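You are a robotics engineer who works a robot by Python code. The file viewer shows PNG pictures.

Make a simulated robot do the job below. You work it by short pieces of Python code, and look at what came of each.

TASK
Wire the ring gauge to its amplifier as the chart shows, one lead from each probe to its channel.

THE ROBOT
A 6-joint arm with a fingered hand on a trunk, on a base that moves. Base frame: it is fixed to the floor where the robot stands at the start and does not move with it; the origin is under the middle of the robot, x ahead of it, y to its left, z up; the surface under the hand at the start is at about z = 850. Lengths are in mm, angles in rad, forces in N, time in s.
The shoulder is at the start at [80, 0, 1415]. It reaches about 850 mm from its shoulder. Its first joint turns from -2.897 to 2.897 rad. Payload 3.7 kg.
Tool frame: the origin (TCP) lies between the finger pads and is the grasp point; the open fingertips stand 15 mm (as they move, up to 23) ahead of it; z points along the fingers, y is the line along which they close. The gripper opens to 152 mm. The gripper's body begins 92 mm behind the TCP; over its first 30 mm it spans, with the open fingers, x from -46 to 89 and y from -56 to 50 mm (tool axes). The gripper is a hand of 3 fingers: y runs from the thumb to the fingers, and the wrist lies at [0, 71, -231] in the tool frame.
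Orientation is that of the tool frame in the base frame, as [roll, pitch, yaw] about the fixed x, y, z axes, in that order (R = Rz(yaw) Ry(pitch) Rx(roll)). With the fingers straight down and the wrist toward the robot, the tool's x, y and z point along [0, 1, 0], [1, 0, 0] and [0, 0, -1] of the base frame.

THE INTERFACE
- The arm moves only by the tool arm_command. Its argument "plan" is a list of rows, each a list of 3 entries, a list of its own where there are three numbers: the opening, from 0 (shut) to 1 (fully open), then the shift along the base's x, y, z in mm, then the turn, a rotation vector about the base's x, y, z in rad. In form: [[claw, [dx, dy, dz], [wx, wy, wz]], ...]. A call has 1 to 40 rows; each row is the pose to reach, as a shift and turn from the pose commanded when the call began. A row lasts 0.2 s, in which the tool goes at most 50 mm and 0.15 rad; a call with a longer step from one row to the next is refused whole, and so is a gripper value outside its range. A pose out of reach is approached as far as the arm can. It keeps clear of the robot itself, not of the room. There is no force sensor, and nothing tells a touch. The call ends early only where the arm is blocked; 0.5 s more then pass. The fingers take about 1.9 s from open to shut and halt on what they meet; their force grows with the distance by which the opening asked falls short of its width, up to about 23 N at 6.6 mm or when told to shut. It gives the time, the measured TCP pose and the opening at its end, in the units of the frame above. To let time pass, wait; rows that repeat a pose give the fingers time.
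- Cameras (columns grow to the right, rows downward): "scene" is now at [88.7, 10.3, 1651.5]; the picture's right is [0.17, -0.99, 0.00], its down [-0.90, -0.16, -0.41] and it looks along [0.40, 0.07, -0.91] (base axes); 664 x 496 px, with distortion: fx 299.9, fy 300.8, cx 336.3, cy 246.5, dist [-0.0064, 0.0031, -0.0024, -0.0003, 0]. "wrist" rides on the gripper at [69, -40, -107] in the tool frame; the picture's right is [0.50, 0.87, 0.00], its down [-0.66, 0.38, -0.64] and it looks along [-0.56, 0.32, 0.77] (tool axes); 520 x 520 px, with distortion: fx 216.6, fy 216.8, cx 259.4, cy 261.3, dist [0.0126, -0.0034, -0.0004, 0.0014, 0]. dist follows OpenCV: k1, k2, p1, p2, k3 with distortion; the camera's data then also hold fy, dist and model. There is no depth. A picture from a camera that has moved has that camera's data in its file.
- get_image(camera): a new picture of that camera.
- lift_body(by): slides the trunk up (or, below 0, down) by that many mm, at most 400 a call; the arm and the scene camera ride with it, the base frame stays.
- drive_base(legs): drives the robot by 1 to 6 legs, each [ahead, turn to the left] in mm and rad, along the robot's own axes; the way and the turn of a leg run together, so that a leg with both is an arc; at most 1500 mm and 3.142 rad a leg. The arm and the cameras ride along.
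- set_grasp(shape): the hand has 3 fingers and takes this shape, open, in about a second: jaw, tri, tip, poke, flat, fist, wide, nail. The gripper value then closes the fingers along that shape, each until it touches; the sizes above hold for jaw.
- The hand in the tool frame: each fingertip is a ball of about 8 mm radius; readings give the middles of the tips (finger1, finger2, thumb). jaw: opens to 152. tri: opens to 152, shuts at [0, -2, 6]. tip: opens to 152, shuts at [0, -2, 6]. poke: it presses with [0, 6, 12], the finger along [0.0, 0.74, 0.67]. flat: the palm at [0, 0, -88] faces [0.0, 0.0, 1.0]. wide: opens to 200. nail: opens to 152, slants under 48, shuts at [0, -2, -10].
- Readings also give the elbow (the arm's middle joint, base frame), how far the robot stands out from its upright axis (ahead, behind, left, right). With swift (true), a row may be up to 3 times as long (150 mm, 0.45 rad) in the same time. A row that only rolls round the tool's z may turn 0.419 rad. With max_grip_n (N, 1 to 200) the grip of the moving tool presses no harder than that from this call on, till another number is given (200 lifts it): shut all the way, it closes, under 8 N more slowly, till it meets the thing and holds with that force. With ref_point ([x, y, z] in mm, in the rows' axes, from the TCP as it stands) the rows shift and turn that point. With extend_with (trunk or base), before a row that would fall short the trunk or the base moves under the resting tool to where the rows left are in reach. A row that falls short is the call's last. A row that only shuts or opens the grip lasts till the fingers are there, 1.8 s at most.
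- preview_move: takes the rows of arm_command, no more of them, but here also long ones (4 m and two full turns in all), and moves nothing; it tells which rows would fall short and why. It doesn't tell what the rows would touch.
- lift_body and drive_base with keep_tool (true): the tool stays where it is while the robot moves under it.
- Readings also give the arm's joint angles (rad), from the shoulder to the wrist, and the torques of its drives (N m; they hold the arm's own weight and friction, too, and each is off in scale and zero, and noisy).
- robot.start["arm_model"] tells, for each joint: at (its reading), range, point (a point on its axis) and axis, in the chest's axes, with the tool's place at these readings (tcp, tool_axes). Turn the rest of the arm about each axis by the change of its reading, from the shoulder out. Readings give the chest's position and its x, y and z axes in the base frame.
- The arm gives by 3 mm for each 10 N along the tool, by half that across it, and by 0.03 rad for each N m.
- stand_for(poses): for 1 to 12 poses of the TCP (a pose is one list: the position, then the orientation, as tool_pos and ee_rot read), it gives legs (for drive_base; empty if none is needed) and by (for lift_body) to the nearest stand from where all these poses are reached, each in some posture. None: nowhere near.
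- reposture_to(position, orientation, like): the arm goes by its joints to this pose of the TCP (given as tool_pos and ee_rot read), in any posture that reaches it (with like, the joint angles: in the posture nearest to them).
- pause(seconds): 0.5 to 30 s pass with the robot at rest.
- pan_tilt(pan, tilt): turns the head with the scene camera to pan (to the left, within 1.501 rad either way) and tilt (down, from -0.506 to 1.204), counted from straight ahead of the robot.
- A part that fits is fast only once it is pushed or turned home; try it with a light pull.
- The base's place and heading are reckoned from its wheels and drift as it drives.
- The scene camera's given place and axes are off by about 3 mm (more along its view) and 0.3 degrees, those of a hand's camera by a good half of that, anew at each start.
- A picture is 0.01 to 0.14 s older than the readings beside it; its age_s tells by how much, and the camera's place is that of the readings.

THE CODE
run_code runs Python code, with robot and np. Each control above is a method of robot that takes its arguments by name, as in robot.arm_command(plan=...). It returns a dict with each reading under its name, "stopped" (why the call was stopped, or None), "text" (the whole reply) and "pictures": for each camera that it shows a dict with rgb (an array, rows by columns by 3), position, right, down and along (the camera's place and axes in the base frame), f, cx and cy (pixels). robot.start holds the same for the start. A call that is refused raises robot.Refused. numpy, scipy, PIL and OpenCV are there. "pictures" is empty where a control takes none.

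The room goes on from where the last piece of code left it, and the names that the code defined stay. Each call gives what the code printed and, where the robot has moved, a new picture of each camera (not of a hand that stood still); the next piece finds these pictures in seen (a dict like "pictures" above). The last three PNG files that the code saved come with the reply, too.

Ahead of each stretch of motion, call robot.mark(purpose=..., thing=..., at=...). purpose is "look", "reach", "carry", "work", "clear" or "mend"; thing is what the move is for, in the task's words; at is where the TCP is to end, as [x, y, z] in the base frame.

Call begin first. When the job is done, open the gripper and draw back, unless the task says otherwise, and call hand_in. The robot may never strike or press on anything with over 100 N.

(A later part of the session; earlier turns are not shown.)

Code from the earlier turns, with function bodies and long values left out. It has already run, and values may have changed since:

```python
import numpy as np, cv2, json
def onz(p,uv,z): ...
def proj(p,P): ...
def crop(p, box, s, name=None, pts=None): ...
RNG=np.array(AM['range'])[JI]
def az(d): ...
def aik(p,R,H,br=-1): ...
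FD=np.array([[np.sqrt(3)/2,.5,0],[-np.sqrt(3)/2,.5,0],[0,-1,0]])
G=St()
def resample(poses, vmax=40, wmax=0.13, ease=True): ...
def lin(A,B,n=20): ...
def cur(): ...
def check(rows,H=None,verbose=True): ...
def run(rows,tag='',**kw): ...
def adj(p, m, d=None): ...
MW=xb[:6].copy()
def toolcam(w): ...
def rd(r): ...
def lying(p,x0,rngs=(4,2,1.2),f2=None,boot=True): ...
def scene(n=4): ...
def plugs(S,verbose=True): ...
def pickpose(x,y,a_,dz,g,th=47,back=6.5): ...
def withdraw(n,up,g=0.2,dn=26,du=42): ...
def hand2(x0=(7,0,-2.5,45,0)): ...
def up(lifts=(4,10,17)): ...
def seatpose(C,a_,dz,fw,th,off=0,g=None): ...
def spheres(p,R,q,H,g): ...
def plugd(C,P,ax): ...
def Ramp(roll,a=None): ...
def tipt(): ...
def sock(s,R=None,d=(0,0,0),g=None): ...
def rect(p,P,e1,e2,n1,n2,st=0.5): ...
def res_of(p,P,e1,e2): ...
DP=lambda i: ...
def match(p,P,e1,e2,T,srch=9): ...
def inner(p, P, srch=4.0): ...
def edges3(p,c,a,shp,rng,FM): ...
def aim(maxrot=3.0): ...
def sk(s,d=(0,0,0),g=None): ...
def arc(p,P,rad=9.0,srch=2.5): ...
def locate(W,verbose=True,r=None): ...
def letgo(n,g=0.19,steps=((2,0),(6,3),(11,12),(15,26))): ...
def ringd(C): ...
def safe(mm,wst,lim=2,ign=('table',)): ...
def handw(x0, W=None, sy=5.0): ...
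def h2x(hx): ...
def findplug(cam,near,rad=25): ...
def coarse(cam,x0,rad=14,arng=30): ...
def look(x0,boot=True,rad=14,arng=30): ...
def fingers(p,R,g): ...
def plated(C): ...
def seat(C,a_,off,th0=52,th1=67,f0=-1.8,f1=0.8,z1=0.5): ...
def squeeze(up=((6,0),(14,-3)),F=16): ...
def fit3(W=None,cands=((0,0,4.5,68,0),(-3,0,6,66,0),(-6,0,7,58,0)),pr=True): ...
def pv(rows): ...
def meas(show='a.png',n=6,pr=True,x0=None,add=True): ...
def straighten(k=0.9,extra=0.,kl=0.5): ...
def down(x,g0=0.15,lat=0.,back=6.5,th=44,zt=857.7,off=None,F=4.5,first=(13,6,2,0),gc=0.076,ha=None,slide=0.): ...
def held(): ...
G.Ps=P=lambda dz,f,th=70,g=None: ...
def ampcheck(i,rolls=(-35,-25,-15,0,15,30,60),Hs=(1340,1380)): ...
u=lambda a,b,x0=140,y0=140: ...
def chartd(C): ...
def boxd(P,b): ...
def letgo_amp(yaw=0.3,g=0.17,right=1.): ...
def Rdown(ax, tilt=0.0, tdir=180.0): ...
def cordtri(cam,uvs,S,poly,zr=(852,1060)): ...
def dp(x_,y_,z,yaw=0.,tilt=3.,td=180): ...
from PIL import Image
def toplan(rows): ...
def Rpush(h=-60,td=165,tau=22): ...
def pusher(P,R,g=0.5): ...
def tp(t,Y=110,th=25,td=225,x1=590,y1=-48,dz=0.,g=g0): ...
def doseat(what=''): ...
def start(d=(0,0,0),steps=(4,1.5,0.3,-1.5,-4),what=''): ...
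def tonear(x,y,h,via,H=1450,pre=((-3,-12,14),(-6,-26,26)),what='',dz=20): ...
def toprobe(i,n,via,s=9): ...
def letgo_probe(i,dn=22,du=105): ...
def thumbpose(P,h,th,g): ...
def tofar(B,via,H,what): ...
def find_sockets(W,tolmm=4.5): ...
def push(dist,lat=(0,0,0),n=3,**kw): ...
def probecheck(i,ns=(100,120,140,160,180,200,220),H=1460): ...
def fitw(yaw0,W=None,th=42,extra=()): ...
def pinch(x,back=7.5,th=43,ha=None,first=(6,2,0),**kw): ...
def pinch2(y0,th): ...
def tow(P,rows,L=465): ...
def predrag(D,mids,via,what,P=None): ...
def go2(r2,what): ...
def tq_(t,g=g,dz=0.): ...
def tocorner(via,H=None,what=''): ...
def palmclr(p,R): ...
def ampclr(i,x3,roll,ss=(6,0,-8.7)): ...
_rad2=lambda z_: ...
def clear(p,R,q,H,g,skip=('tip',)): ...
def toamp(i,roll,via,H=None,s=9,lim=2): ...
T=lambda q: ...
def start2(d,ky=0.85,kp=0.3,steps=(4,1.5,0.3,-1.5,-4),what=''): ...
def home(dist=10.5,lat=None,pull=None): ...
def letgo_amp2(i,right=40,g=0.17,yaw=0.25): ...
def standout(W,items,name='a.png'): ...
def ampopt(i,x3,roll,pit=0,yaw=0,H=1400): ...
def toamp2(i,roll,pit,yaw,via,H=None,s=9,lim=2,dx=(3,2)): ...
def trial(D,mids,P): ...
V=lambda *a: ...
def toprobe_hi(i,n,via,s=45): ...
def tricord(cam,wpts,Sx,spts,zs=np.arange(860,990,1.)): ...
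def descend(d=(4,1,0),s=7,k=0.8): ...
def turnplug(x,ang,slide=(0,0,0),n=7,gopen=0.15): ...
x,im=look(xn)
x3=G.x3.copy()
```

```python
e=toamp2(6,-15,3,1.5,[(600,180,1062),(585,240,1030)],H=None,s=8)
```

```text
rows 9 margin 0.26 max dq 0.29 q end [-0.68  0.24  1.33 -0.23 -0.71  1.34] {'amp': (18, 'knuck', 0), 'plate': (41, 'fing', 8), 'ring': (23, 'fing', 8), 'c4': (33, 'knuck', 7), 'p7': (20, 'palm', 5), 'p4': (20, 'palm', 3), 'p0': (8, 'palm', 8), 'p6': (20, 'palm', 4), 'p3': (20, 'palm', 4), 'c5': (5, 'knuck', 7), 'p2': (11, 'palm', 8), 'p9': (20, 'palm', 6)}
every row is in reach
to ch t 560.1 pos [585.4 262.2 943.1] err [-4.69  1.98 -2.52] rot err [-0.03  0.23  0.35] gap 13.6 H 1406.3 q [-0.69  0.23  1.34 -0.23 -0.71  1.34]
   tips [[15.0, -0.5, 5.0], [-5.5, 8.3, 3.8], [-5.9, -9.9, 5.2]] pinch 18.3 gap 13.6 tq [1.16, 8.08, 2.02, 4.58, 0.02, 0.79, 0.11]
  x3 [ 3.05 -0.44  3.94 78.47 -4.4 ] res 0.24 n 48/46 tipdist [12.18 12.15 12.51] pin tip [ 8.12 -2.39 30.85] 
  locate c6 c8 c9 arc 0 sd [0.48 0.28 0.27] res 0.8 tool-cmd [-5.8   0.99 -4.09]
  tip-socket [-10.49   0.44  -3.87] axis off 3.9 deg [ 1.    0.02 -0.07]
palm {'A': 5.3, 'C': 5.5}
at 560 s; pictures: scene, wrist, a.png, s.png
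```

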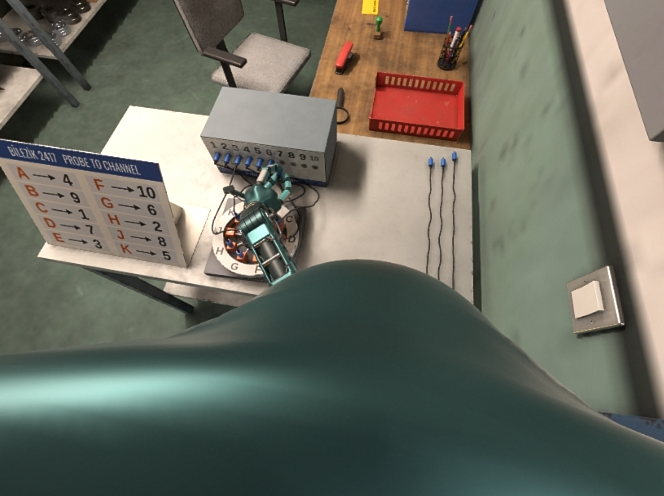

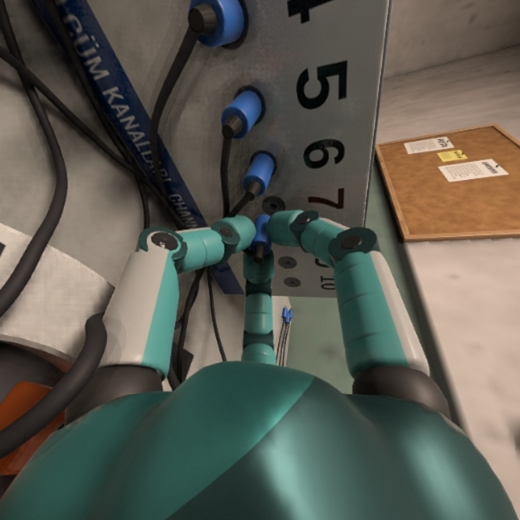

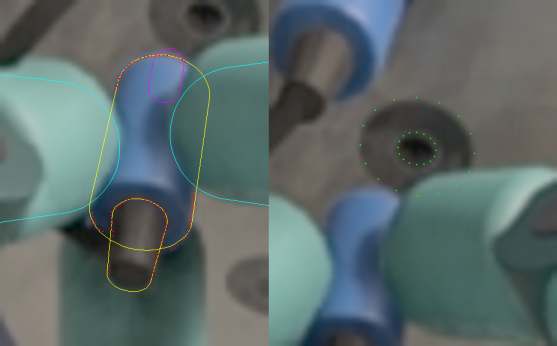

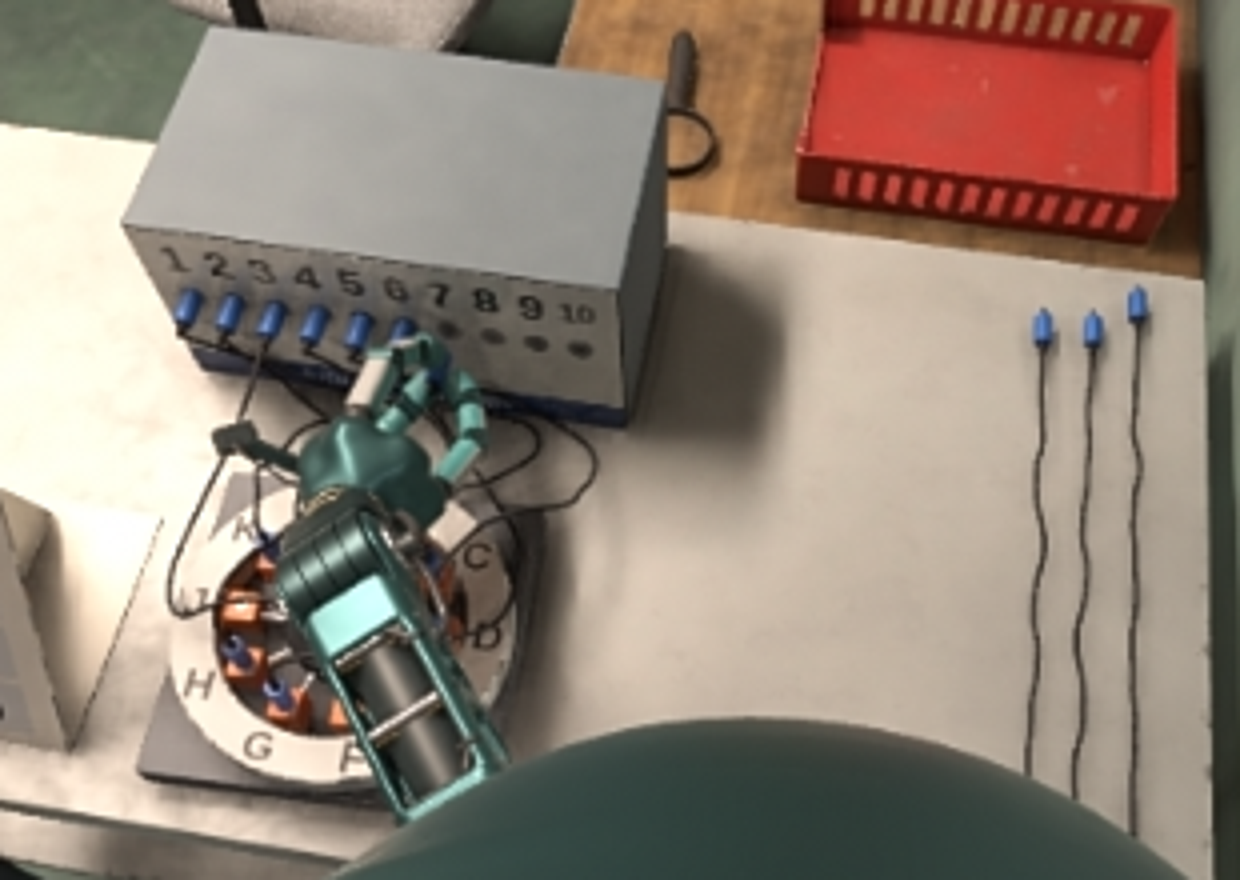

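```python
e=start2(V(0,1.1,0.7),ky=0.6,kp=0.5,what='plug into channel 7')
print(palmclr(G.pt,G.Rt))
```

```text
[{'A': 4.4, 'C': 7.4}, {'A': 3.9, 'C': 11.5}, {'A': 4.5, 'C': 13.6}, {'A': 7.9, 'C': 18.4}]
rows 7 margin 0.79 max dq 0.03 q end [-0.66  0.29  1.25 -0.26 -0.65  1.35] {'amp': (4, 'knuck', 6), 'plate': (43, 'fing', 0), 'ring': (26, 'fing', 0), 'c4': (24, 'fing', 6), 'c3': (50, 'fing', 6), 'p4': (47, 'flange', 0), 'p0': (7, 'palm', 0), 'p3': (32, 'flange', 0), 'c5': (3, 'knuck', 5), 'p2': (14, 'palm', 0), 'p9': (20, 'palm', 0)}
in t 561.7 pos [597.4 261.9 945.2] err [-7.17  0.7  -3.94] rot err [-0.04 -0.09  0.17] gap 12.9 H 1406.0 q [-0.68  0.27  1.27 -0.28 -0.65  1.37]
   tips [[15.0, -0.5, 5.0], [-5.5, 8.3, 3.8], [-5.6, -9.6, 4.0]] pinch 17.9 gap 12.9 tq [2.77, 9.69, 2.35, 4.21, -0.36, 0.96, 0.11]
  x3 [ 3.06 -1.01  2.97 78.72 -4.98] res 0.23 n 42/43 tipdist [12.12 12.37 12.08] pin tip [ 7.83 -3.13 29.91] 
  locate c9 arc 25 sd [0.45 0.26 0.27] res 0.6 tool-cmd [-8.06  1.26 -4.36]
  tip-socket [0.81 1.97 0.26] axis off 2.1 deg [ 1.    0.01 -0.04]
{'A': 3.8, 'C': 13.7}
at 562 s; pictures: scene, wrist, a.png
```

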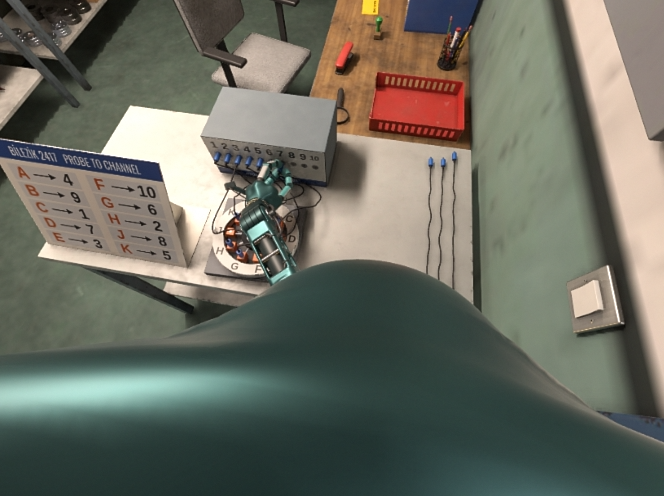

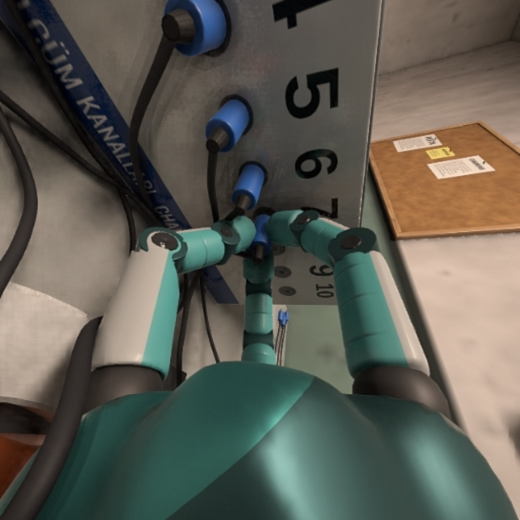

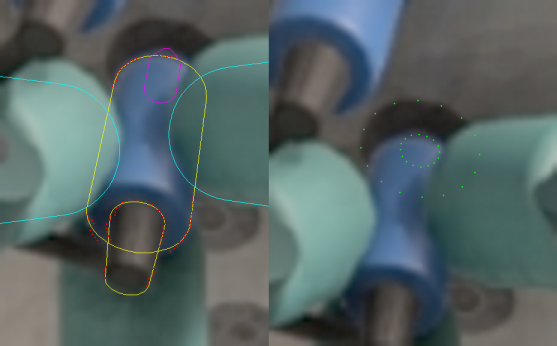

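```python
r=push(5,lat=(0,-0.9,0)); e=meas(); print(palmclr(G.pt,G.Rt))
```

```text
push t 562.8 pos [600.9 262.3 944.8] err [-8.67  1.99 -4.34] rot err [ 0.08 -0.08  0.5 ] gap 12.9 H 1405.7 q [-0.67  0.27  1.26 -0.27 -0.64  1.36]
   tips [[15.0, -0.5, 5.0], [-5.5, 8.3, 3.8], [-5.4, -9.4, 5.2]] pinch 17.8 gap 12.9 tq [4.46, 11.12, 1.69, 4.46, -0.62, 1.25, 0.17]
  x3 [ 3.08 -0.91  2.75 79.14 -5.6 ] res 0.30 n 35/50 tipdist [12.05 12.19 12.14] pin tip [ 7.62 -3.28 29.7 ] 
  locate c9 arc 20 sd [0.45 0.26 0.27] res 0.6 tool-cmd [-10.52   1.5   -4.62]
  tip-socket [ 3.1   1.5  -0.23] axis off 3.0 deg [ 1.    0.02 -0.05]
{'A': 5.7, 'C': 14.7}
at 563 s; pictures: scene, wrist, a.png
```

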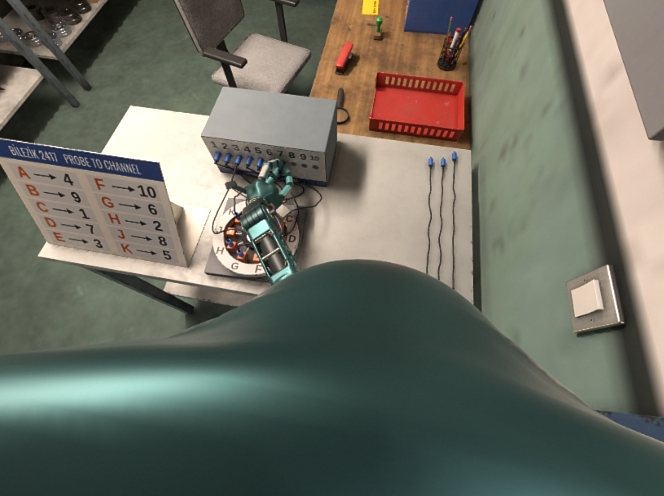

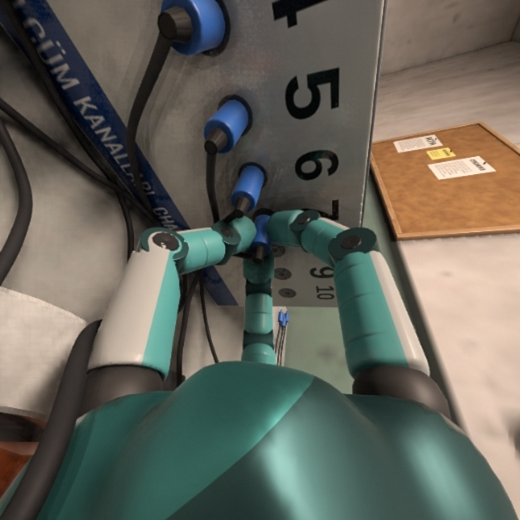

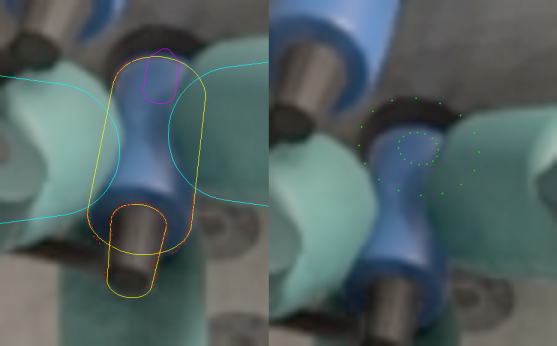

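```python
print(home(9.3,lat=(0,0.2,-0.7),pull=6.0))
```

```text
push t 563.8 pos [606.  262.3 944.8] err [-12.87   1.76  -3.64] rot err [-0.1  -0.07  0.34] gap 12.7 H 1405.5 q [-0.66  0.29  1.23 -0.26 -0.63  1.34]
   tips [[14.6, -0.5, 5.0], [-5.5, 8.3, 3.8], [-5.4, -9.4, 5.2]] pinch 17.8 gap 12.7 tq [8.06, 12.82, 1.67, 5.42, -1.04, 1.91, -0.08]
  x3 [ 3.29 -1.18  2.69 74.09 -8.64] res 0.24 n 47/46 tipdist [11.71 12.02 12.04] pin tip [ 9.84 -4.82 29.  ] 
  locate c8 c9 arc 0 sd [0.58 0.73 0.34] res 0.4 tool-cmd [-14.48   0.89  -4.74]
  tip-socket [8.35 3.3  0.77] axis off 5.7 deg [0.99 0.1  0.02]
  depth 8.4, give 8.7
push t 564.6 pos [602.5 260.6 944.8] err [-1.69  0.1  -3.64] rot err [ 0.03 -0.07  0.15] gap 11.9 H 1405.2 q [-0.67  0.27  1.26 -0.27 -0.65  1.36]
   tips [[14.7, -0.2, 6.1], [-5.0, 9.1, 4.9], [-5.4, -9.4, 5.2]] pinch 18.6 gap 11.9 tq [0.5, 8.65, 1.7, 4.55, 0.08, 0.83, 0.29]
  x3 [ 3.19 -1.15  4.53 76.11 -9.5 ] res 0.29 n 47/48 tipdist [11.88 12.   12.07] pin tip [ 9.35 -5.44 30.92] 
  locate c8 c9 arc 0 sd [0.55 0.71 0.35] res 1.5 tool-cmd [-1.86  0.8  -3.85]
  tip-socket [8.1  3.32 0.63] axis off 5.8 deg [ 0.99  0.1  -0.02]
  pulled: depth 8.1, give -3.9
True
at 565 s; pictures: scene, wrist, a.png
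```

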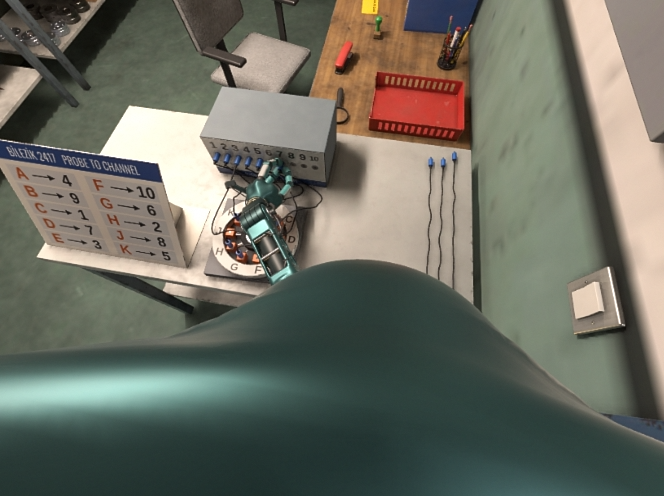

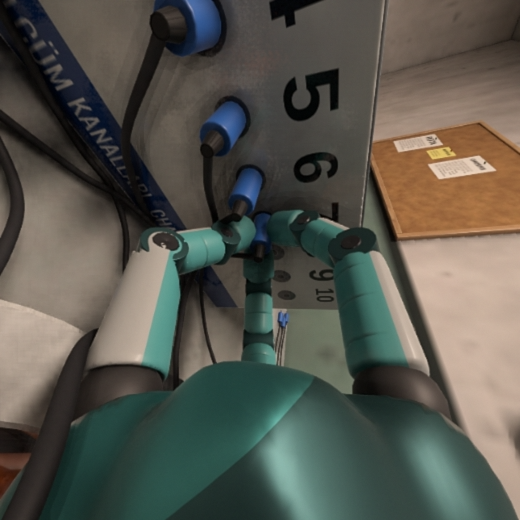

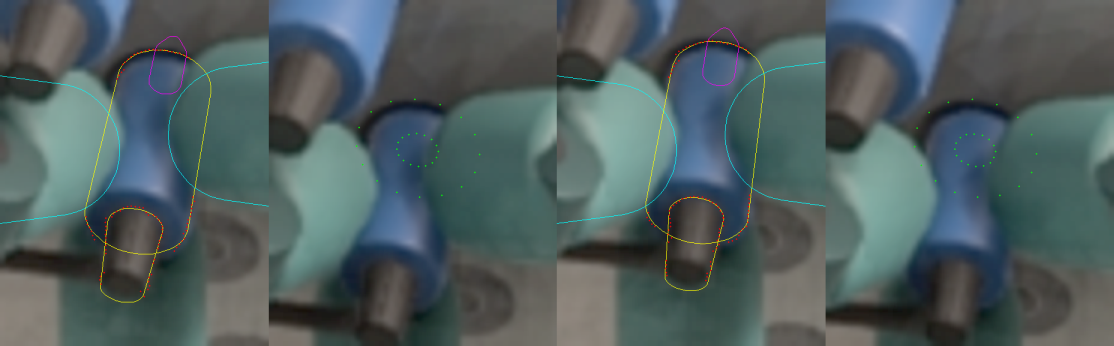

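```python
letgo_amp2(6)
o=standout(G.W,[('c',4),('c',5),('c',6)])
```

```text
rows 7 margin 0.62 max dq 0.15 q end [-0.43  0.19  1.86  0.31 -1.38  0.86] {'amp': (8, 'knuck', 0), 'plate': (45, 'fing', 1), 'ring': (26, 'fing', 0), 'c4': (26, 'fing', 0), 'p7': (20, 'palm', 3), 'c3': (52, 'fing', 0), 'p4': (20, 'palm', 4), 'c6': (5, 'knuck', 0), 'p0': (11, 'palm', 0), 'p6': (20, 'palm', 4), 'p3': (20, 'palm', 2), 'c5': (4, 'knuck', 0), 'p2': (19, 'flange', 0), 'p9': (20, 'palm', 0)}
every row is in reach
let go t 566.9 pos [ 569.8  220.5 1018.4] err [-2.39  0.   -2.04] rot err [ 0.08 -0.1   0.21] gap 24.7 H 1405.6 q [-0.44  0.18  1.86  0.3  -1.38  0.86]
at 567 s; pictures: scene, wrist, w.png, s.png, a.png
```

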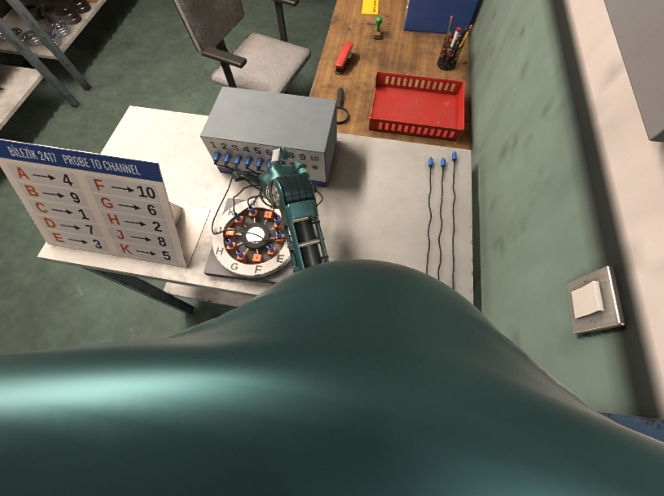

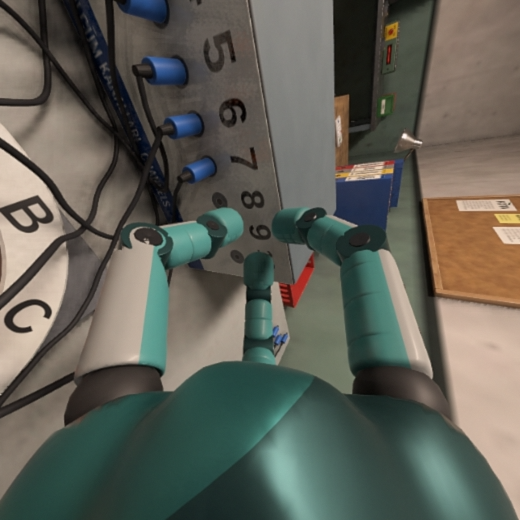

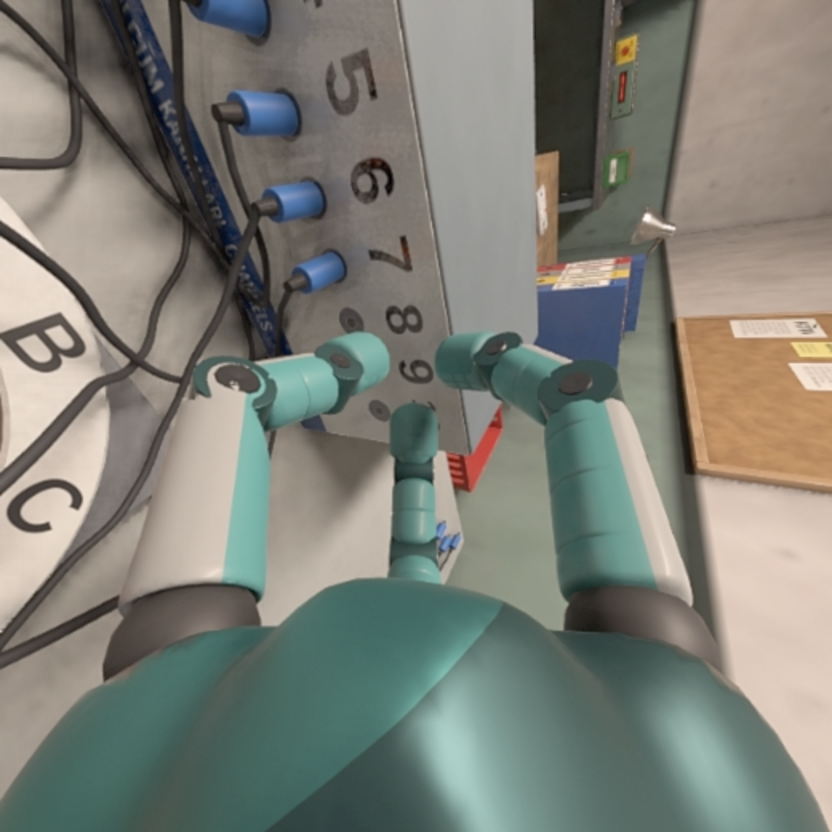

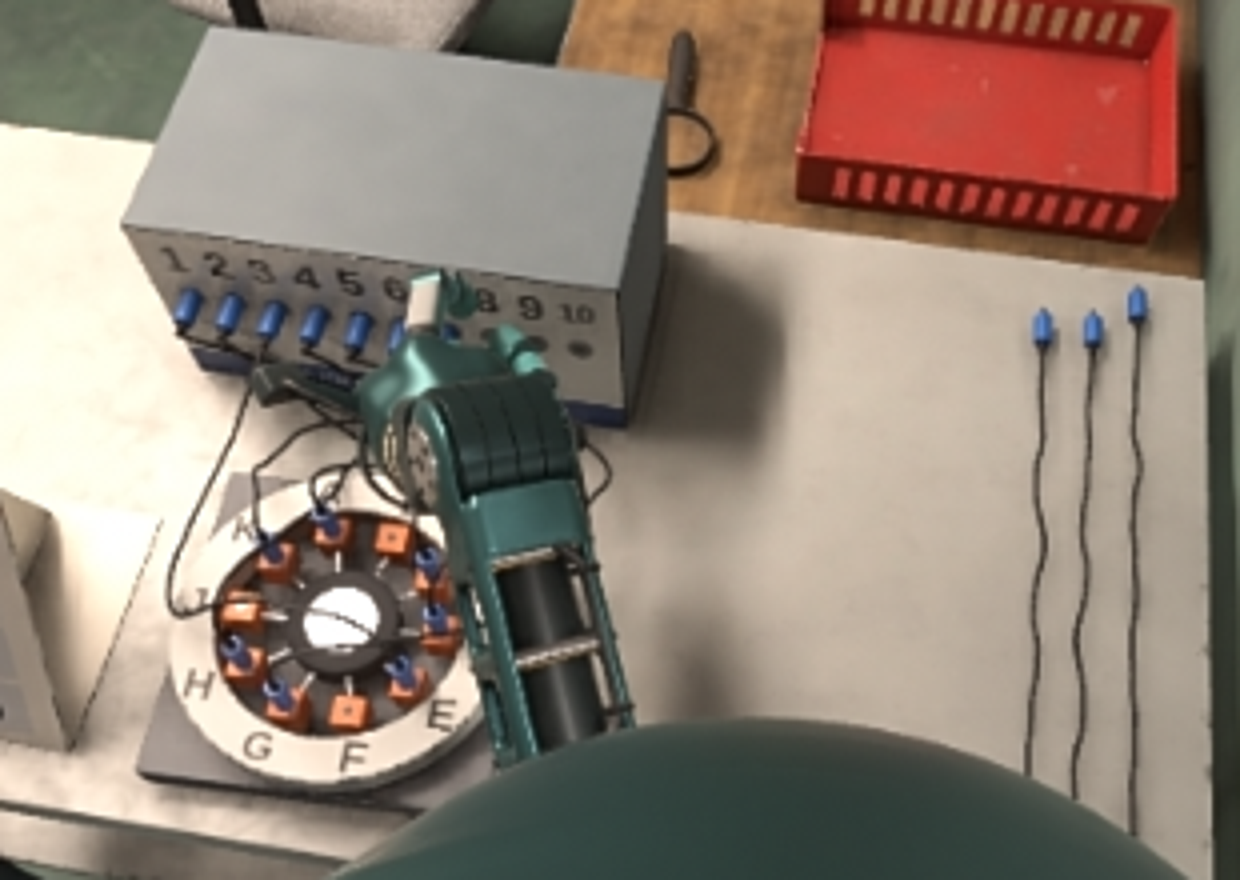

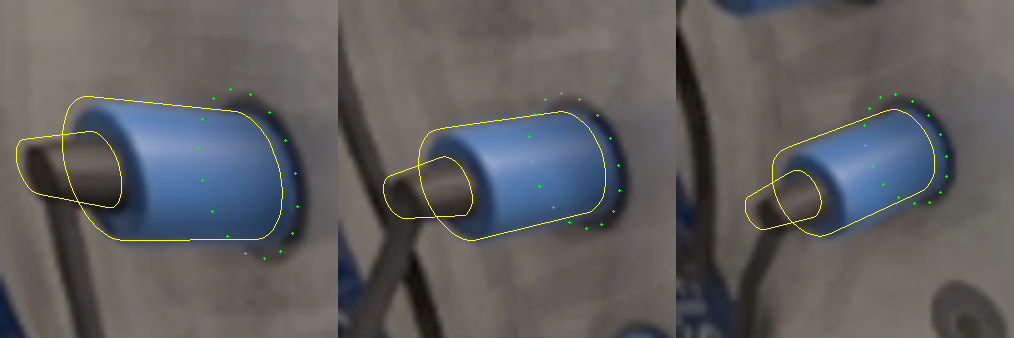

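```python
for (px,py) in [(308,-187),(310,-225),(338,-257)]:
  for h in (170,180,190,200,215,230):
    s=''
    for H in (1458,1420,1380):
        B=pickpose(px,py,h,0,0.14,th=42,back=8); q,m=aik(B[0],B[1],H); s+=' %d: %.2f'%(H,m)
    B=pickpose(px,py,h,0,0.14,th=42,back=8); q,m=aik(B[0],B[1],1458)
    print(px,py,h,s,q,{k:v for k,v in clear(B[0],B[1],q,1458,0.14).items() if v[0]<60 and k[0]!='p' and k!='table'})
print(RNG)
```

```text
308 -187 170  1458: 0.44 1420: 0.31 1380: 0.18 [ 0.38  0.35  1.02 -0.65 -1.56 -2.46] {'wall': (39, 'cam')}
308 -187 180  1458: 0.42 1420: 0.32 1380: 0.23 [ 0.33  0.29  1.12 -0.66 -1.52 -2.58] {'wall': (47, 'cam')}
308 -187 190  1458: 0.31 1420: 0.21 1380: 0.11 [ 0.29  0.22  1.21 -0.67 -1.46 -2.7 ] {'wall': (57, 'cam')}
308 -187 200  1458: 0.18 1420: 0.09 1380: -0.00 [ 0.25  0.15  1.31 -0.67 -1.4  -2.82] {}
308 -187 215  1458: -0.00 1420: -0.09 1380: -0.10 [ 0.2   0.04  1.45 -0.65 -1.29 -3.01] {}
308 -187 230  1458: -0.07 1420: 0.02 1380: 0.10 [ 0.17 -0.07  1.57 -0.6  -1.17  3.07] {}
310 -225 170  1458: 0.38 1420: 0.39 1380: 0.26 [ 0.47  0.42  0.9  -0.66 -1.48 -2.49] {'wall': (1, 'cam')}
310 -225 180  1458: 0.38 1420: 0.27 1380: 0.17 [ 0.42  0.35  1.02 -0.68 -1.44 -2.63] {'wall': (9, 'cam')}
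310 -225 190  1458: 0.25 1420: 0.15 1380: 0.05 [ 0.38  0.27  1.14 -0.68 -1.38 -2.76] {'wall': (19, 'cam')}
310 -225 200  1458: 0.11 1420: 0.02 1380: -0.08 [ 0.35  0.2   1.25 -0.67 -1.32 -2.89] {'wall': (31, 'cam')}
310 -225 215  1458: -0.10 1420: -0.09 1380: -0.01 [ 0.31  0.08  1.4  -0.63 -1.22 -3.1 ] {'wall': (52, 'cam')}
310 -225 230  1458: 0.05 1420: 0.14 1380: 0.21 [ 0.3  -0.04  1.54 -0.56 -1.09  2.95] {}
338 -257 170  1458: 0.08 1420: 0.32 1380: 0.33 [ 0.5   0.67  0.44 -0.7  -1.29 -2.38] {'wall': (-22, 'cam')}
338 -257 180  1458: 0.22 1420: 0.30 1380: 0.19 [ 0.46  0.53  0.72 -0.7  -1.31 -2.57] {'wall': (-22, 'cam')}
338 -257 190  1458: 0.27 1420: 0.15 1380: 0.05 [ 0.43  0.42  0.9  -0.69 -1.29 -2.73] {'wall': (-13, 'cam')}
338 -257 200  1458: 0.11 1420: 0.01 1380: -0.09 [ 0.4   0.33  1.05 -0.68 -1.24 -2.89] {'wall': (-1, 'cam')}
338 -257 215  1458: -0.12 1420: -0.06 1380: 0.03 [ 0.37  0.2   1.25 -0.63 -1.15 -3.13] {'wall': (20, 'cam')}
338 -257 230  1458: 0.11 1420: 0.19 1380: 0.27 [ 0.37  0.08  1.41 -0.53 -1.04  2.89] {'wall': (42, 'cam')}
[[-2.86  2.86]
 [-1.15  2.16]
 [ 0.03  2.57]
 [-2.86  2.86]
 [-2.01  0.96]
 [-3.    3.  ]]
at 567 s; pictures: none, as the robot has not moved
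```

```python
tonear(308,-187,186,via=[(500,110,1085),(380,-95,1010)],H=1458,pre=(),what='plug of the lead for probe J',dz=19)
S=scene(); crop(S,(170,80,480,300),4,'s.png')
x,im=look([308,-187,180],rad=18); Image.fromarray(im).save('a.png')
```

```text
rows 26 margin 0.13 max dq 0.21 q end [ 0.3   0.25  1.23 -0.68 -1.56 -2.7 ] {'wall': (46, 'cam', 21), 'table': (19, 'knuck', 25), 'p4': (20, 'palm', 0), 'p6': (20, 'palm', 0)}
lift None [-3.79  0.9  -3.84] 1456.1 [-0.44  0.18  1.87  0.3  -1.38  0.87]
every row is in reach
over t 573.7 pos [ 309.1 -186.4  885.8] err [-3.64  0.1  -1.14] rot err [0.15 0.03 0.28] gap 23.9 H 1456.1 q [ 0.3   0.24  1.25 -0.68 -1.56 -2.71]
   tips [[20.6, 0.8, 5.4], [-10.3, 18.0, 5.6], [-10.6, -17.6, 6.3]] pinch 35.6 gap 23.9 tq [1.48, 8.05, 1.95, 3.96, -0.54, 0.0, 0.07]
  coarse [ 304.57 -192.78  184.64] lying [ 304.15 -192.77  183.2 ] res 0.25 n 55 implied-cmd [-4.03  0.58 -2.  ]
at 574 s; pictures: scene, wrist, s.png, a.png
```

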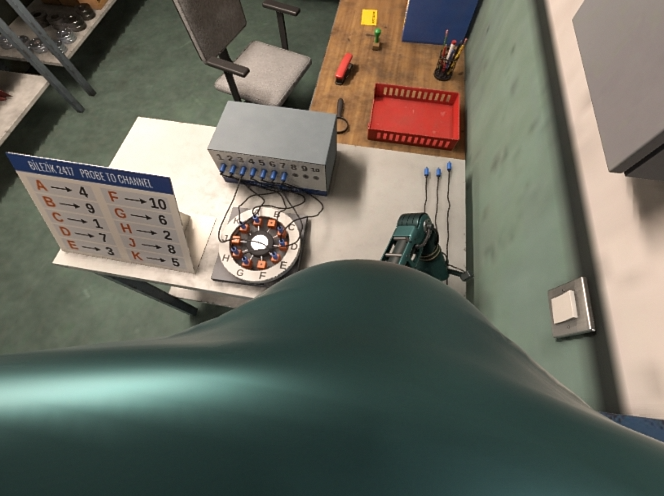

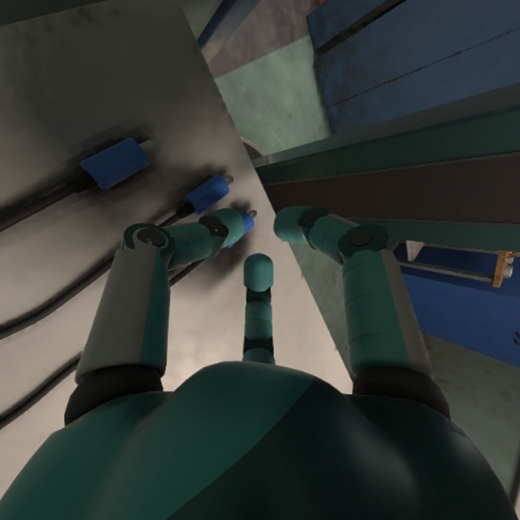

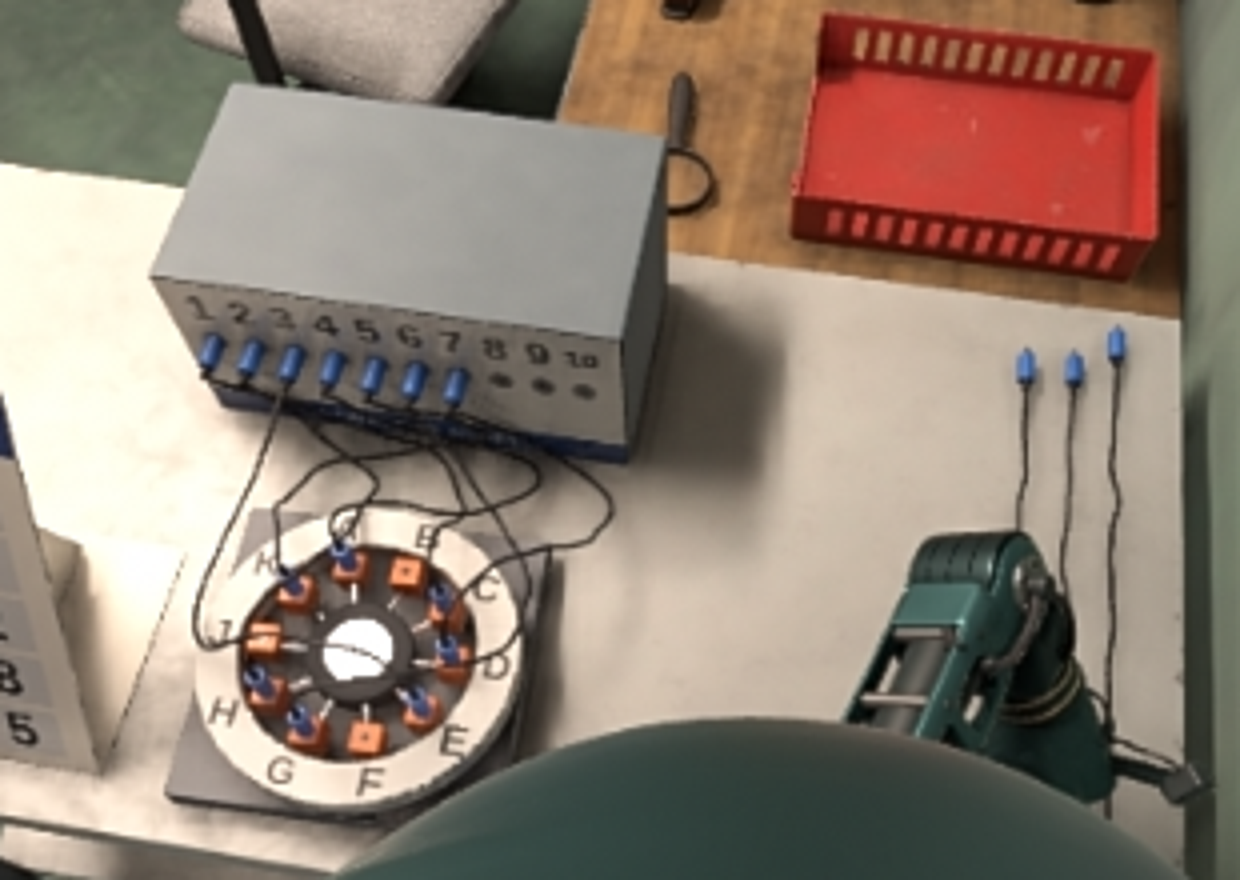

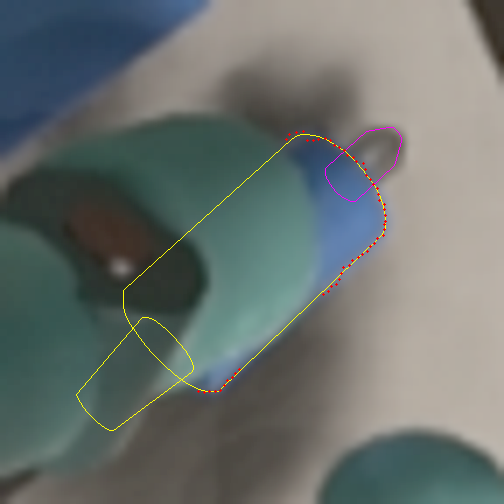

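```python
x6=x.copy(); cam=adj(G.W,MW); f2=proj(toolcam(G.W),FD[1]*(8+77.5*G.g)+[0,0,6]); ims=[]; XS=[]
for x0 in ([308,-226,180],[338,-260,180]):
    xc=coarse(cam,x0,12,25); xx,e,E,im=lying(cam,xc,rngs=(2.5,1.5,1.2),f2=f2,boot=True); print(xx,e); ims.append(cv2.resize(im,(400,400))); XS.append(xx)
x7,x8=XS; Image.fromarray(np.hstack(ims)).save('a.png')
c7=np.array([onz(cam,uv,853.5) for uv in [(176,214),(160,226),(112,258),(60,299),(0,335)]]); print(c7.round())
c8=np.array([onz(cam,uv,853.5) for uv in [(70,187),(40,203),(0,223)]]); print(c8.round())
c6=np.array([onz(cam,uv,853.5) for uv in [(185,268),(78,362),(0,423)]]); print(c6.round())
def nbclr(xp,ha,g,back,th,xn,cn,lat=0,dz=0):
    B=pickpose(xp[0],xp[1],ha,dz+0.2,g,th=th,back=back); p=B[0]+az(ha+90)*lat; C,r_=fingers(p,B[1],g)
    P0=np.array([xn[0],xn[1],857.5])+az(xn[2])*13; dp=(plugd(C,P0,-az(xn[2]))-r_).min()
    L_=np.vstack([np.linspace(a,b,30) for a,b in zip(cn[:-1],cn[1:])]); dc=(np.linalg.norm(C[:,None]-L_[None],axis=2).min(1)-r_-1.8).min()
    P0=np.array([xp[0],xp[1],857.5])+az(xp[2])*13; own=(plugd(C[20:],P0,-az(xp[2]))-r_[20:]); 
    return round(dp,1),round(dc,1),round(own[:20].min(),1),round(own[20:].min(),1)
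for ha in (183,190,196):
    for g,lat in ((0.15,0),(0.13,0),(0.12,0),(0.15,-2.5)):
        print(ha,g,lat,[nbclr(x6,ha,g,8,th,x7,c7,lat) for th in (42,36)])
```

```text
[ 308.8  -223.19  180.67] 0.2640053727651744
[ 341.3  -259.17  180.7 ] 0.6732335137777603
[[ 331. -223.  854.]
 [ 343. -223.  854.]
 [ 374. -223.  854.]
 [ 403. -221.  854.]
 [ 428. -224.  854.]]
[[ 364. -260.  854.]
 [ 378. -260.  854.]
 [ 394. -260.  854.]]
[[ 348. -192.  854.]
 [ 422. -190.  854.]
 [ 459. -191.  854.]]
183 0.15 0 [(np.float64(-9.1), np.float64(-3.5), np.float64(1.7), np.float64(1.8)), (np.float64(-8.9), np.float64(-1.8), np.float64(1.7), np.float64(1.8))]
183 0.13 0 [(np.float64(-8.2), np.float64(-2.7), np.float64(0.4), np.float64(0.4)), (np.float64(-7.8), np.float64(-1.1), np.float64(0.4), np.float64(0.4))]
183 0.12 0 [(np.float64(-7.8), np.float64(-2.3), np.float64(-0.3), np.float64(-0.2)), (np.float64(-7.8), np.float64(-0.7), np.float64(-0.3), np.float64(-0.2))]
183 0.15 -2.5 [(np.float64(-8.0), np.float64(-2.9), np.float64(4.2), np.float64(-0.7)), (np.float64(-6.9), np.float64(-1.2), np.float64(4.2), np.float64(-0.7))]
190 0.15 0 [(np.float64(-7.0), np.float64(-2.6), np.float64(2.7), np.float64(0.6)), (np.float64(-6.0), np.float64(-1.1), np.float64(2.7), np.float64(0.5))]
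190 0.13 0 [(np.float64(-6.3), np.float64(-1.7), np.float64(1.3), np.float64(-0.7)), (np.float64(-5.2), np.float64(-0.3), np.float64(1.3), np.float64(-0.7))]
190 0.12 0 [(np.float64(-5.8), np.float64(-1.2), np.float64(0.6), np.float64(-1.4)), (np.float64(-4.7), np.float64(0.2), np.float64(0.6), np.float64(-1.4))]
190 0.15 -2.5 [(np.float64(-5.5), np.float64(-1.3), np.float64(5.2), np.float64(-1.9)), (np.float64(-4.6), np.float64(0.1), np.float64(5.2), np.float64(-1.9))]
196 0.15 0 [(np.float64(-3.8), np.float64(-0.9), np.float64(3.4), np.float64(-0.7)), (np.float64(-3.3), np.float64(0.4), np.float64(3.4), np.float64(-0.7))]
196 0.13 0 [(np.float64(-3.0), np.float64(0.2), np.float64(1.9), np.float64(-1.9)), (np.float64(-2.5), np.float64(1.3), np.float64(1.9), np.float64(-1.9))]
196 0.12 0 [(np.float64(-2.7), np.float64(0.7), np.float64(1.2), np.float64(-2.5)), (np.float64(-2.2), np.float64(1.8), np.float64(1.2), np.float64(-2.5))]
196 0.15 -2.5 [(np.float64(-2.1), np.float64(0.9), np.float64(5.8), np.float64(-3.1)), (np.float64(-1.6), np.float64(1.9), np.float64(5.8), np.float64(-3.1))]
at 574 s; pictures: a.png
```

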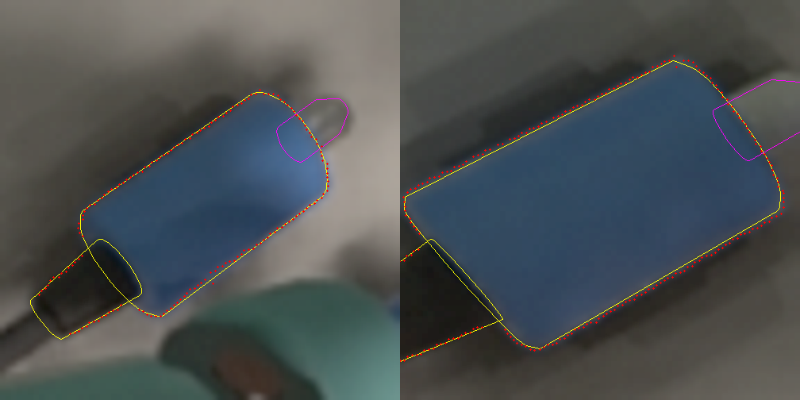

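```python
for ha in (183,188,193):
    for th,dz in ((24,5.5),(28,4.5),(32,3.5)):
        for back in (8,4):
            B=pickpose(x6[0],x6[1],ha,dz,0.135,th=th,back=back); q,m=aik(B[0],B[1],G.H)
            print(ha,th,back,[float(v) for v in nbclr(x6,ha,0.135,back,th,x7,c7,0,dz)],'m %.2f'%m,{k:v for k,v in clear(B[0],B[1],q,G.H,0.135).items() if k=='wall'})
```

```text
183 24 8 [-3.5, 7.0, 1.7, 1.7] m 0.34 {'wall': (42, 'cam')}
183 24 4 [-3.6, 8.6, 1.7, 1.7] m 0.33 {'wall': (42, 'cam')}
183 28 8 [-4.8, 5.1, 1.4, 1.4] m 0.34 {'wall': (42, 'cam')}
183 28 4 [-5.1, 6.5, 1.4, 1.4] m 0.34 {'wall': (42, 'cam')}
183 32 8 [-6.0, 3.3, 1.1, 1.2] m 0.34 {'wall': (43, 'cam')}
183 32 4 [-6.5, 4.4, 1.1, 1.2] m 0.34 {'wall': (43, 'cam')}
188 24 8 [-2.5, 6.9, 2.4, 1.0] m 0.27 {'wall': (44, 'cam')}
188 24 4 [-3.0, 7.9, 2.0, 1.3] m 0.26 {'wall': (43, 'cam')}
188 28 8 [-3.5, 5.1, 2.1, 0.6] m 0.27 {'wall': (45, 'cam')}
188 28 4 [-4.3, 5.9, 1.7, 1.0] m 0.27 {'wall': (44, 'cam')}
188 32 8 [-4.4, 3.4, 1.8, 0.4] m 0.28 {'wall': (46, 'cam')}
188 32 4 [-5.7, 3.9, 1.5, 0.7] m 0.27 {'wall': (46, 'cam')}
193 24 8 [-1.0, 7.3, 2.9, 0.1] m 0.19 {'wall': (46, 'cam')}
193 24 4 [-2.0, 7.8, 2.3, 0.7] m 0.18 {'wall': (45, 'cam')}
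193 28 8 [-1.8, 5.7, 2.6, -0.3] m 0.20 {'wall': (48, 'cam')}
193 28 4 [-3.2, 6.0, 2.0, 0.4] m 0.20 {'wall': (47, 'cam')}
193 32 8 [-2.5, 4.1, 2.4, -0.6] m 0.21 {'wall': (50, 'cam')}
193 32 4 [-4.2, 4.1, 1.7, 0.1] m 0.21 {'wall': (49, 'cam')}
at 574 s; pictures: none, as the robot has not moved
```

```python
xs=x6+[0,1.0,0]; print(nbclr(xs,191,0.13,8,22,x7,c7,0,6.3))
G.p0=G.p.copy(); off0=G.pt-G.p; off0[2]=-3
robot.mark(purpose='reach',thing='plug of the lead for probe J',at=[float(v) for v in pickpose(xs[0],xs[1],191,6.3,0.13,th=22,back=8)[0]])
down(xs,g0=0.13,back=8,th=22,zt=863.8,ha=191,first=(13,9,4,0),gc=0.035,F=3.5)
hx,im=fitw(8,W=G.Wp,th=22); Image.fromarray(im).save('a.png')
```

```text
(np.float64(-0.1), np.float64(8.8), np.float64(2.7), np.float64(0.5))
pinch t 576.5 pos [ 309.2 -192.2  871.8] err [-2.    0.66 -2.4 ] rot err [0.14 0.03 0.34] gap 11.3 H 1454.7 q [ 0.43 -0.01  1.66 -0.48 -1.3  -2.79]
   tips [[13.1, 1.0, 5.4], [-6.4, 10.9, 4.4], [-6.5, -11.7, 5.8]] pinch 22.6 gap 11.3 tq [0.73, 6.24, 1.88, 3.84, 0.01, 0.48, 0.23]
  x3 [-33.03  -2.64  31.64  16.26   6.01] res 0.26 n 40/7 tipdist [13.51 14.06 13.93] delta -8.0 back 6.3 pin [17.7   2.92 20.79]
at 577 s; pictures: scene, wrist, a.png
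```

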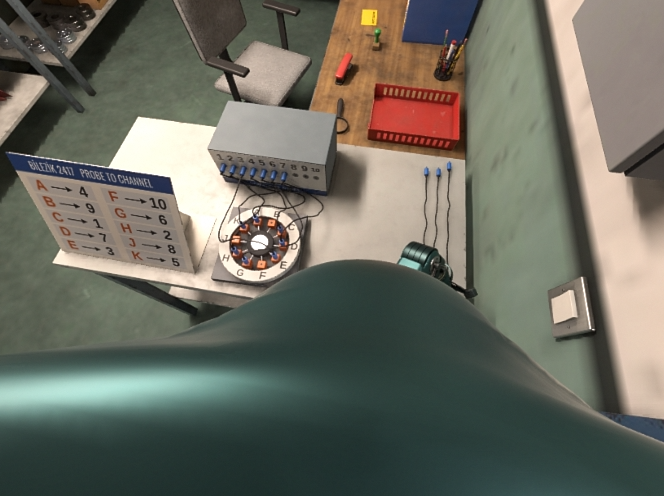

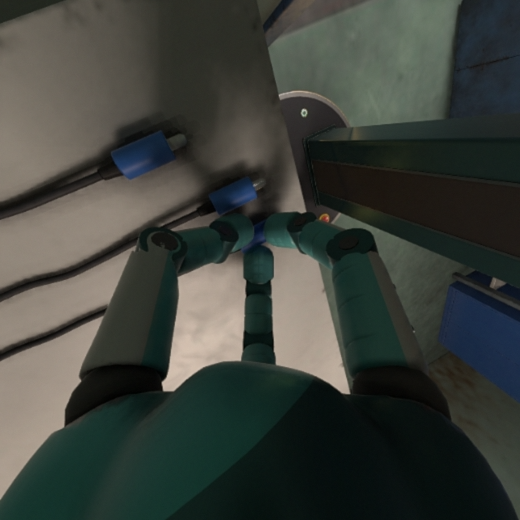

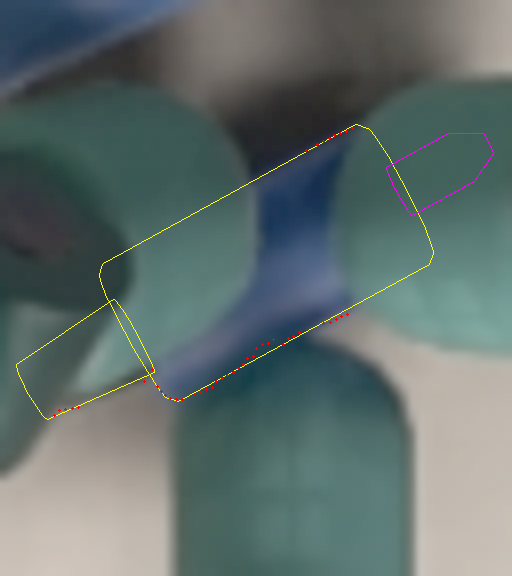

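```python
def slideplug(x,d,ha2,th2=36,n=4,gopen=0.15,back=8,dz=8,off=(-3.5,0.6,-2.5)):
    p0,R0,g=cur(); d=np.array(d,float); ts=np.cumsum([.6]+[1]*(n-2)+[.5])/(n-0.9); rows=[(p0+d*t,R0,g) for t in ts]; p=rows[-1][0]
    xn=[x[0]+d[0],x[1]+d[1],x[2]]; B=pickpose(xn[0],xn[1],ha2,dz,gopen,th=th2,back=back); B=(B[0]-np.array(off),B[1],B[2])
    rows+=[(p,R0,gopen)]+resample(lin((p,R0,gopen),B,8),wmax=0.12,ease=False)
    mm,dq,wst=check(rows); safe(mm,wst); assert pv(rows)
    robot.mark(purpose='work',thing='slide the loose plug clear of its neighbour',at=[float(v) for v in p]); r=run(rows,'slide'); rd(r); return xn
xn=slideplug(x6,(2,25,-1),184,th2=38)
x,im=look(xn); Image.fromarray(im).save('a.png')
```

```text
rows 8 margin 0.23 max dq 0.13 q end [ 0.28  0.19  1.35 -0.64 -1.56 -2.63] {'wall': (48, 'cam', 0), 'table': (9, 'knuck', 4)}
every row is in reach
slide t 579.4 pos [ 310.7 -167.   875.8] err [-4.11  1.   -2.4 ] rot err [0.06 0.4  0.18] gap 21.6 H 1455.5 q [ 0.28  0.18  1.35 -0.64 -1.55 -2.63]
   tips [[19.3, 0.3, 7.2], [-9.9, 17.0, 6.2], [-9.8, -17.7, 5.7]] pinch 34.7 gap 21.6 tq [0.69, 7.47, 1.8, 3.65, -0.48, -0.04, 0.03]
  coarse [ 308.67 -167.88  183.4 ] lying [ 308.45 -168.06  181.51] res 0.36 n 97 implied-cmd [-2.22  1.2  -2.83]
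at 579 s; pictures: scene, wrist, a.png
```

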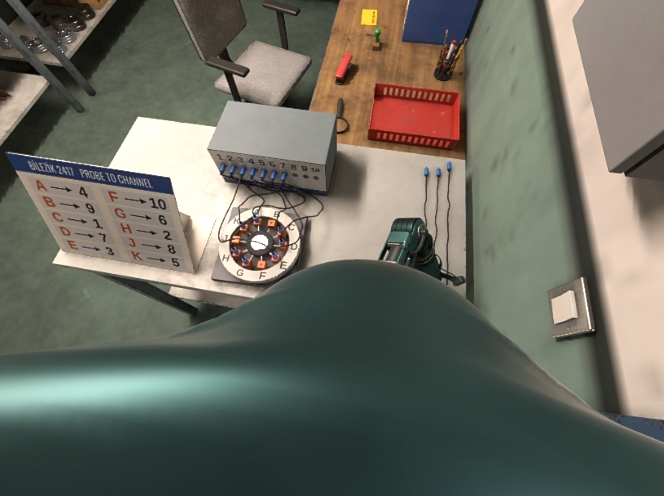

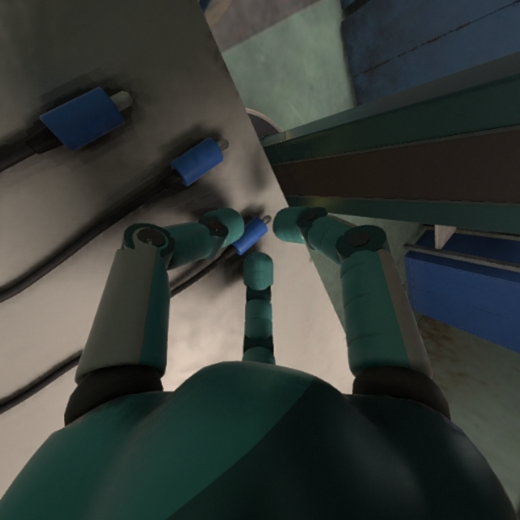

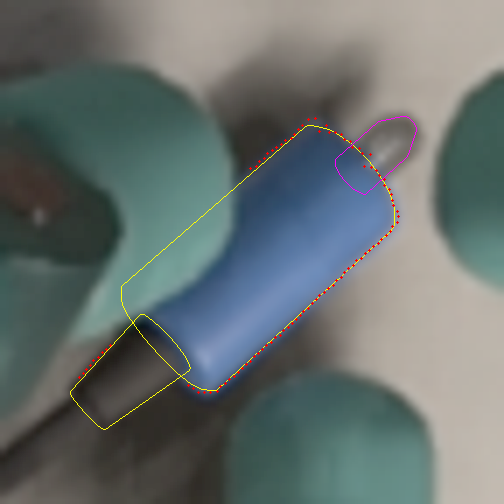

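```python
robot.mark(purpose='reach',thing='plug of the lead for probe J',at=[315.,-168.,868.])
pinch(x,back=7.9,th=42,ha=182,first=(5,2,0))
```

```text
pinch t 581.0 pos [ 313.1 -169.7  869.1] err [-3.74 -0.59 -1.25] rot err [-0.09  0.07  0.2 ] gap 15.2 H 1455.5 q [ 0.28  0.25  1.19 -0.66 -1.55 -2.58]
   tips [[9.4, 0.7, 3.6], [-6.9, 13.8, 6.4], [-5.7, -12.1, 4.8]] pinch 26.0 gap 15.2 tq [1.1, 7.93, 1.66, 2.69, 0.05, 0.05, 0.2]
  x3 [-11.46   0.58  12.34  39.51  -1.34] res 0.31 n 44/32 tipdist [15.14 13.56 13.38] delta -3.6 back 8.6 pin [14.64 -0.21 27.53]
lift t 582.1 pos [ 312.3 -168.   885.1] err [-4.54  1.11 -2.25] rot err [ 0.1  -0.15  0.2 ] gap 14.4 H 1455.5 q [ 0.28  0.24  1.27 -0.66 -1.61 -2.63]
   tips [[10.4, 0.1, 3.9], [-6.9, 13.8, 6.4], [-7.3, -12.4, 5.2]] pinch 26.3 gap 14.4 tq [0.97, 7.54, 2.12, 3.83, -0.63, -0.18, 0.01]
  x3 [-12.56   0.59  13.48  38.46   0.13] res 0.15 n 48/38 tipdist [15.9  13.59 13.59] delta -3.5 back 9.3 pin [14.84  0.67 27.76]
at 582 s; pictures: scene, wrist, a.png
```

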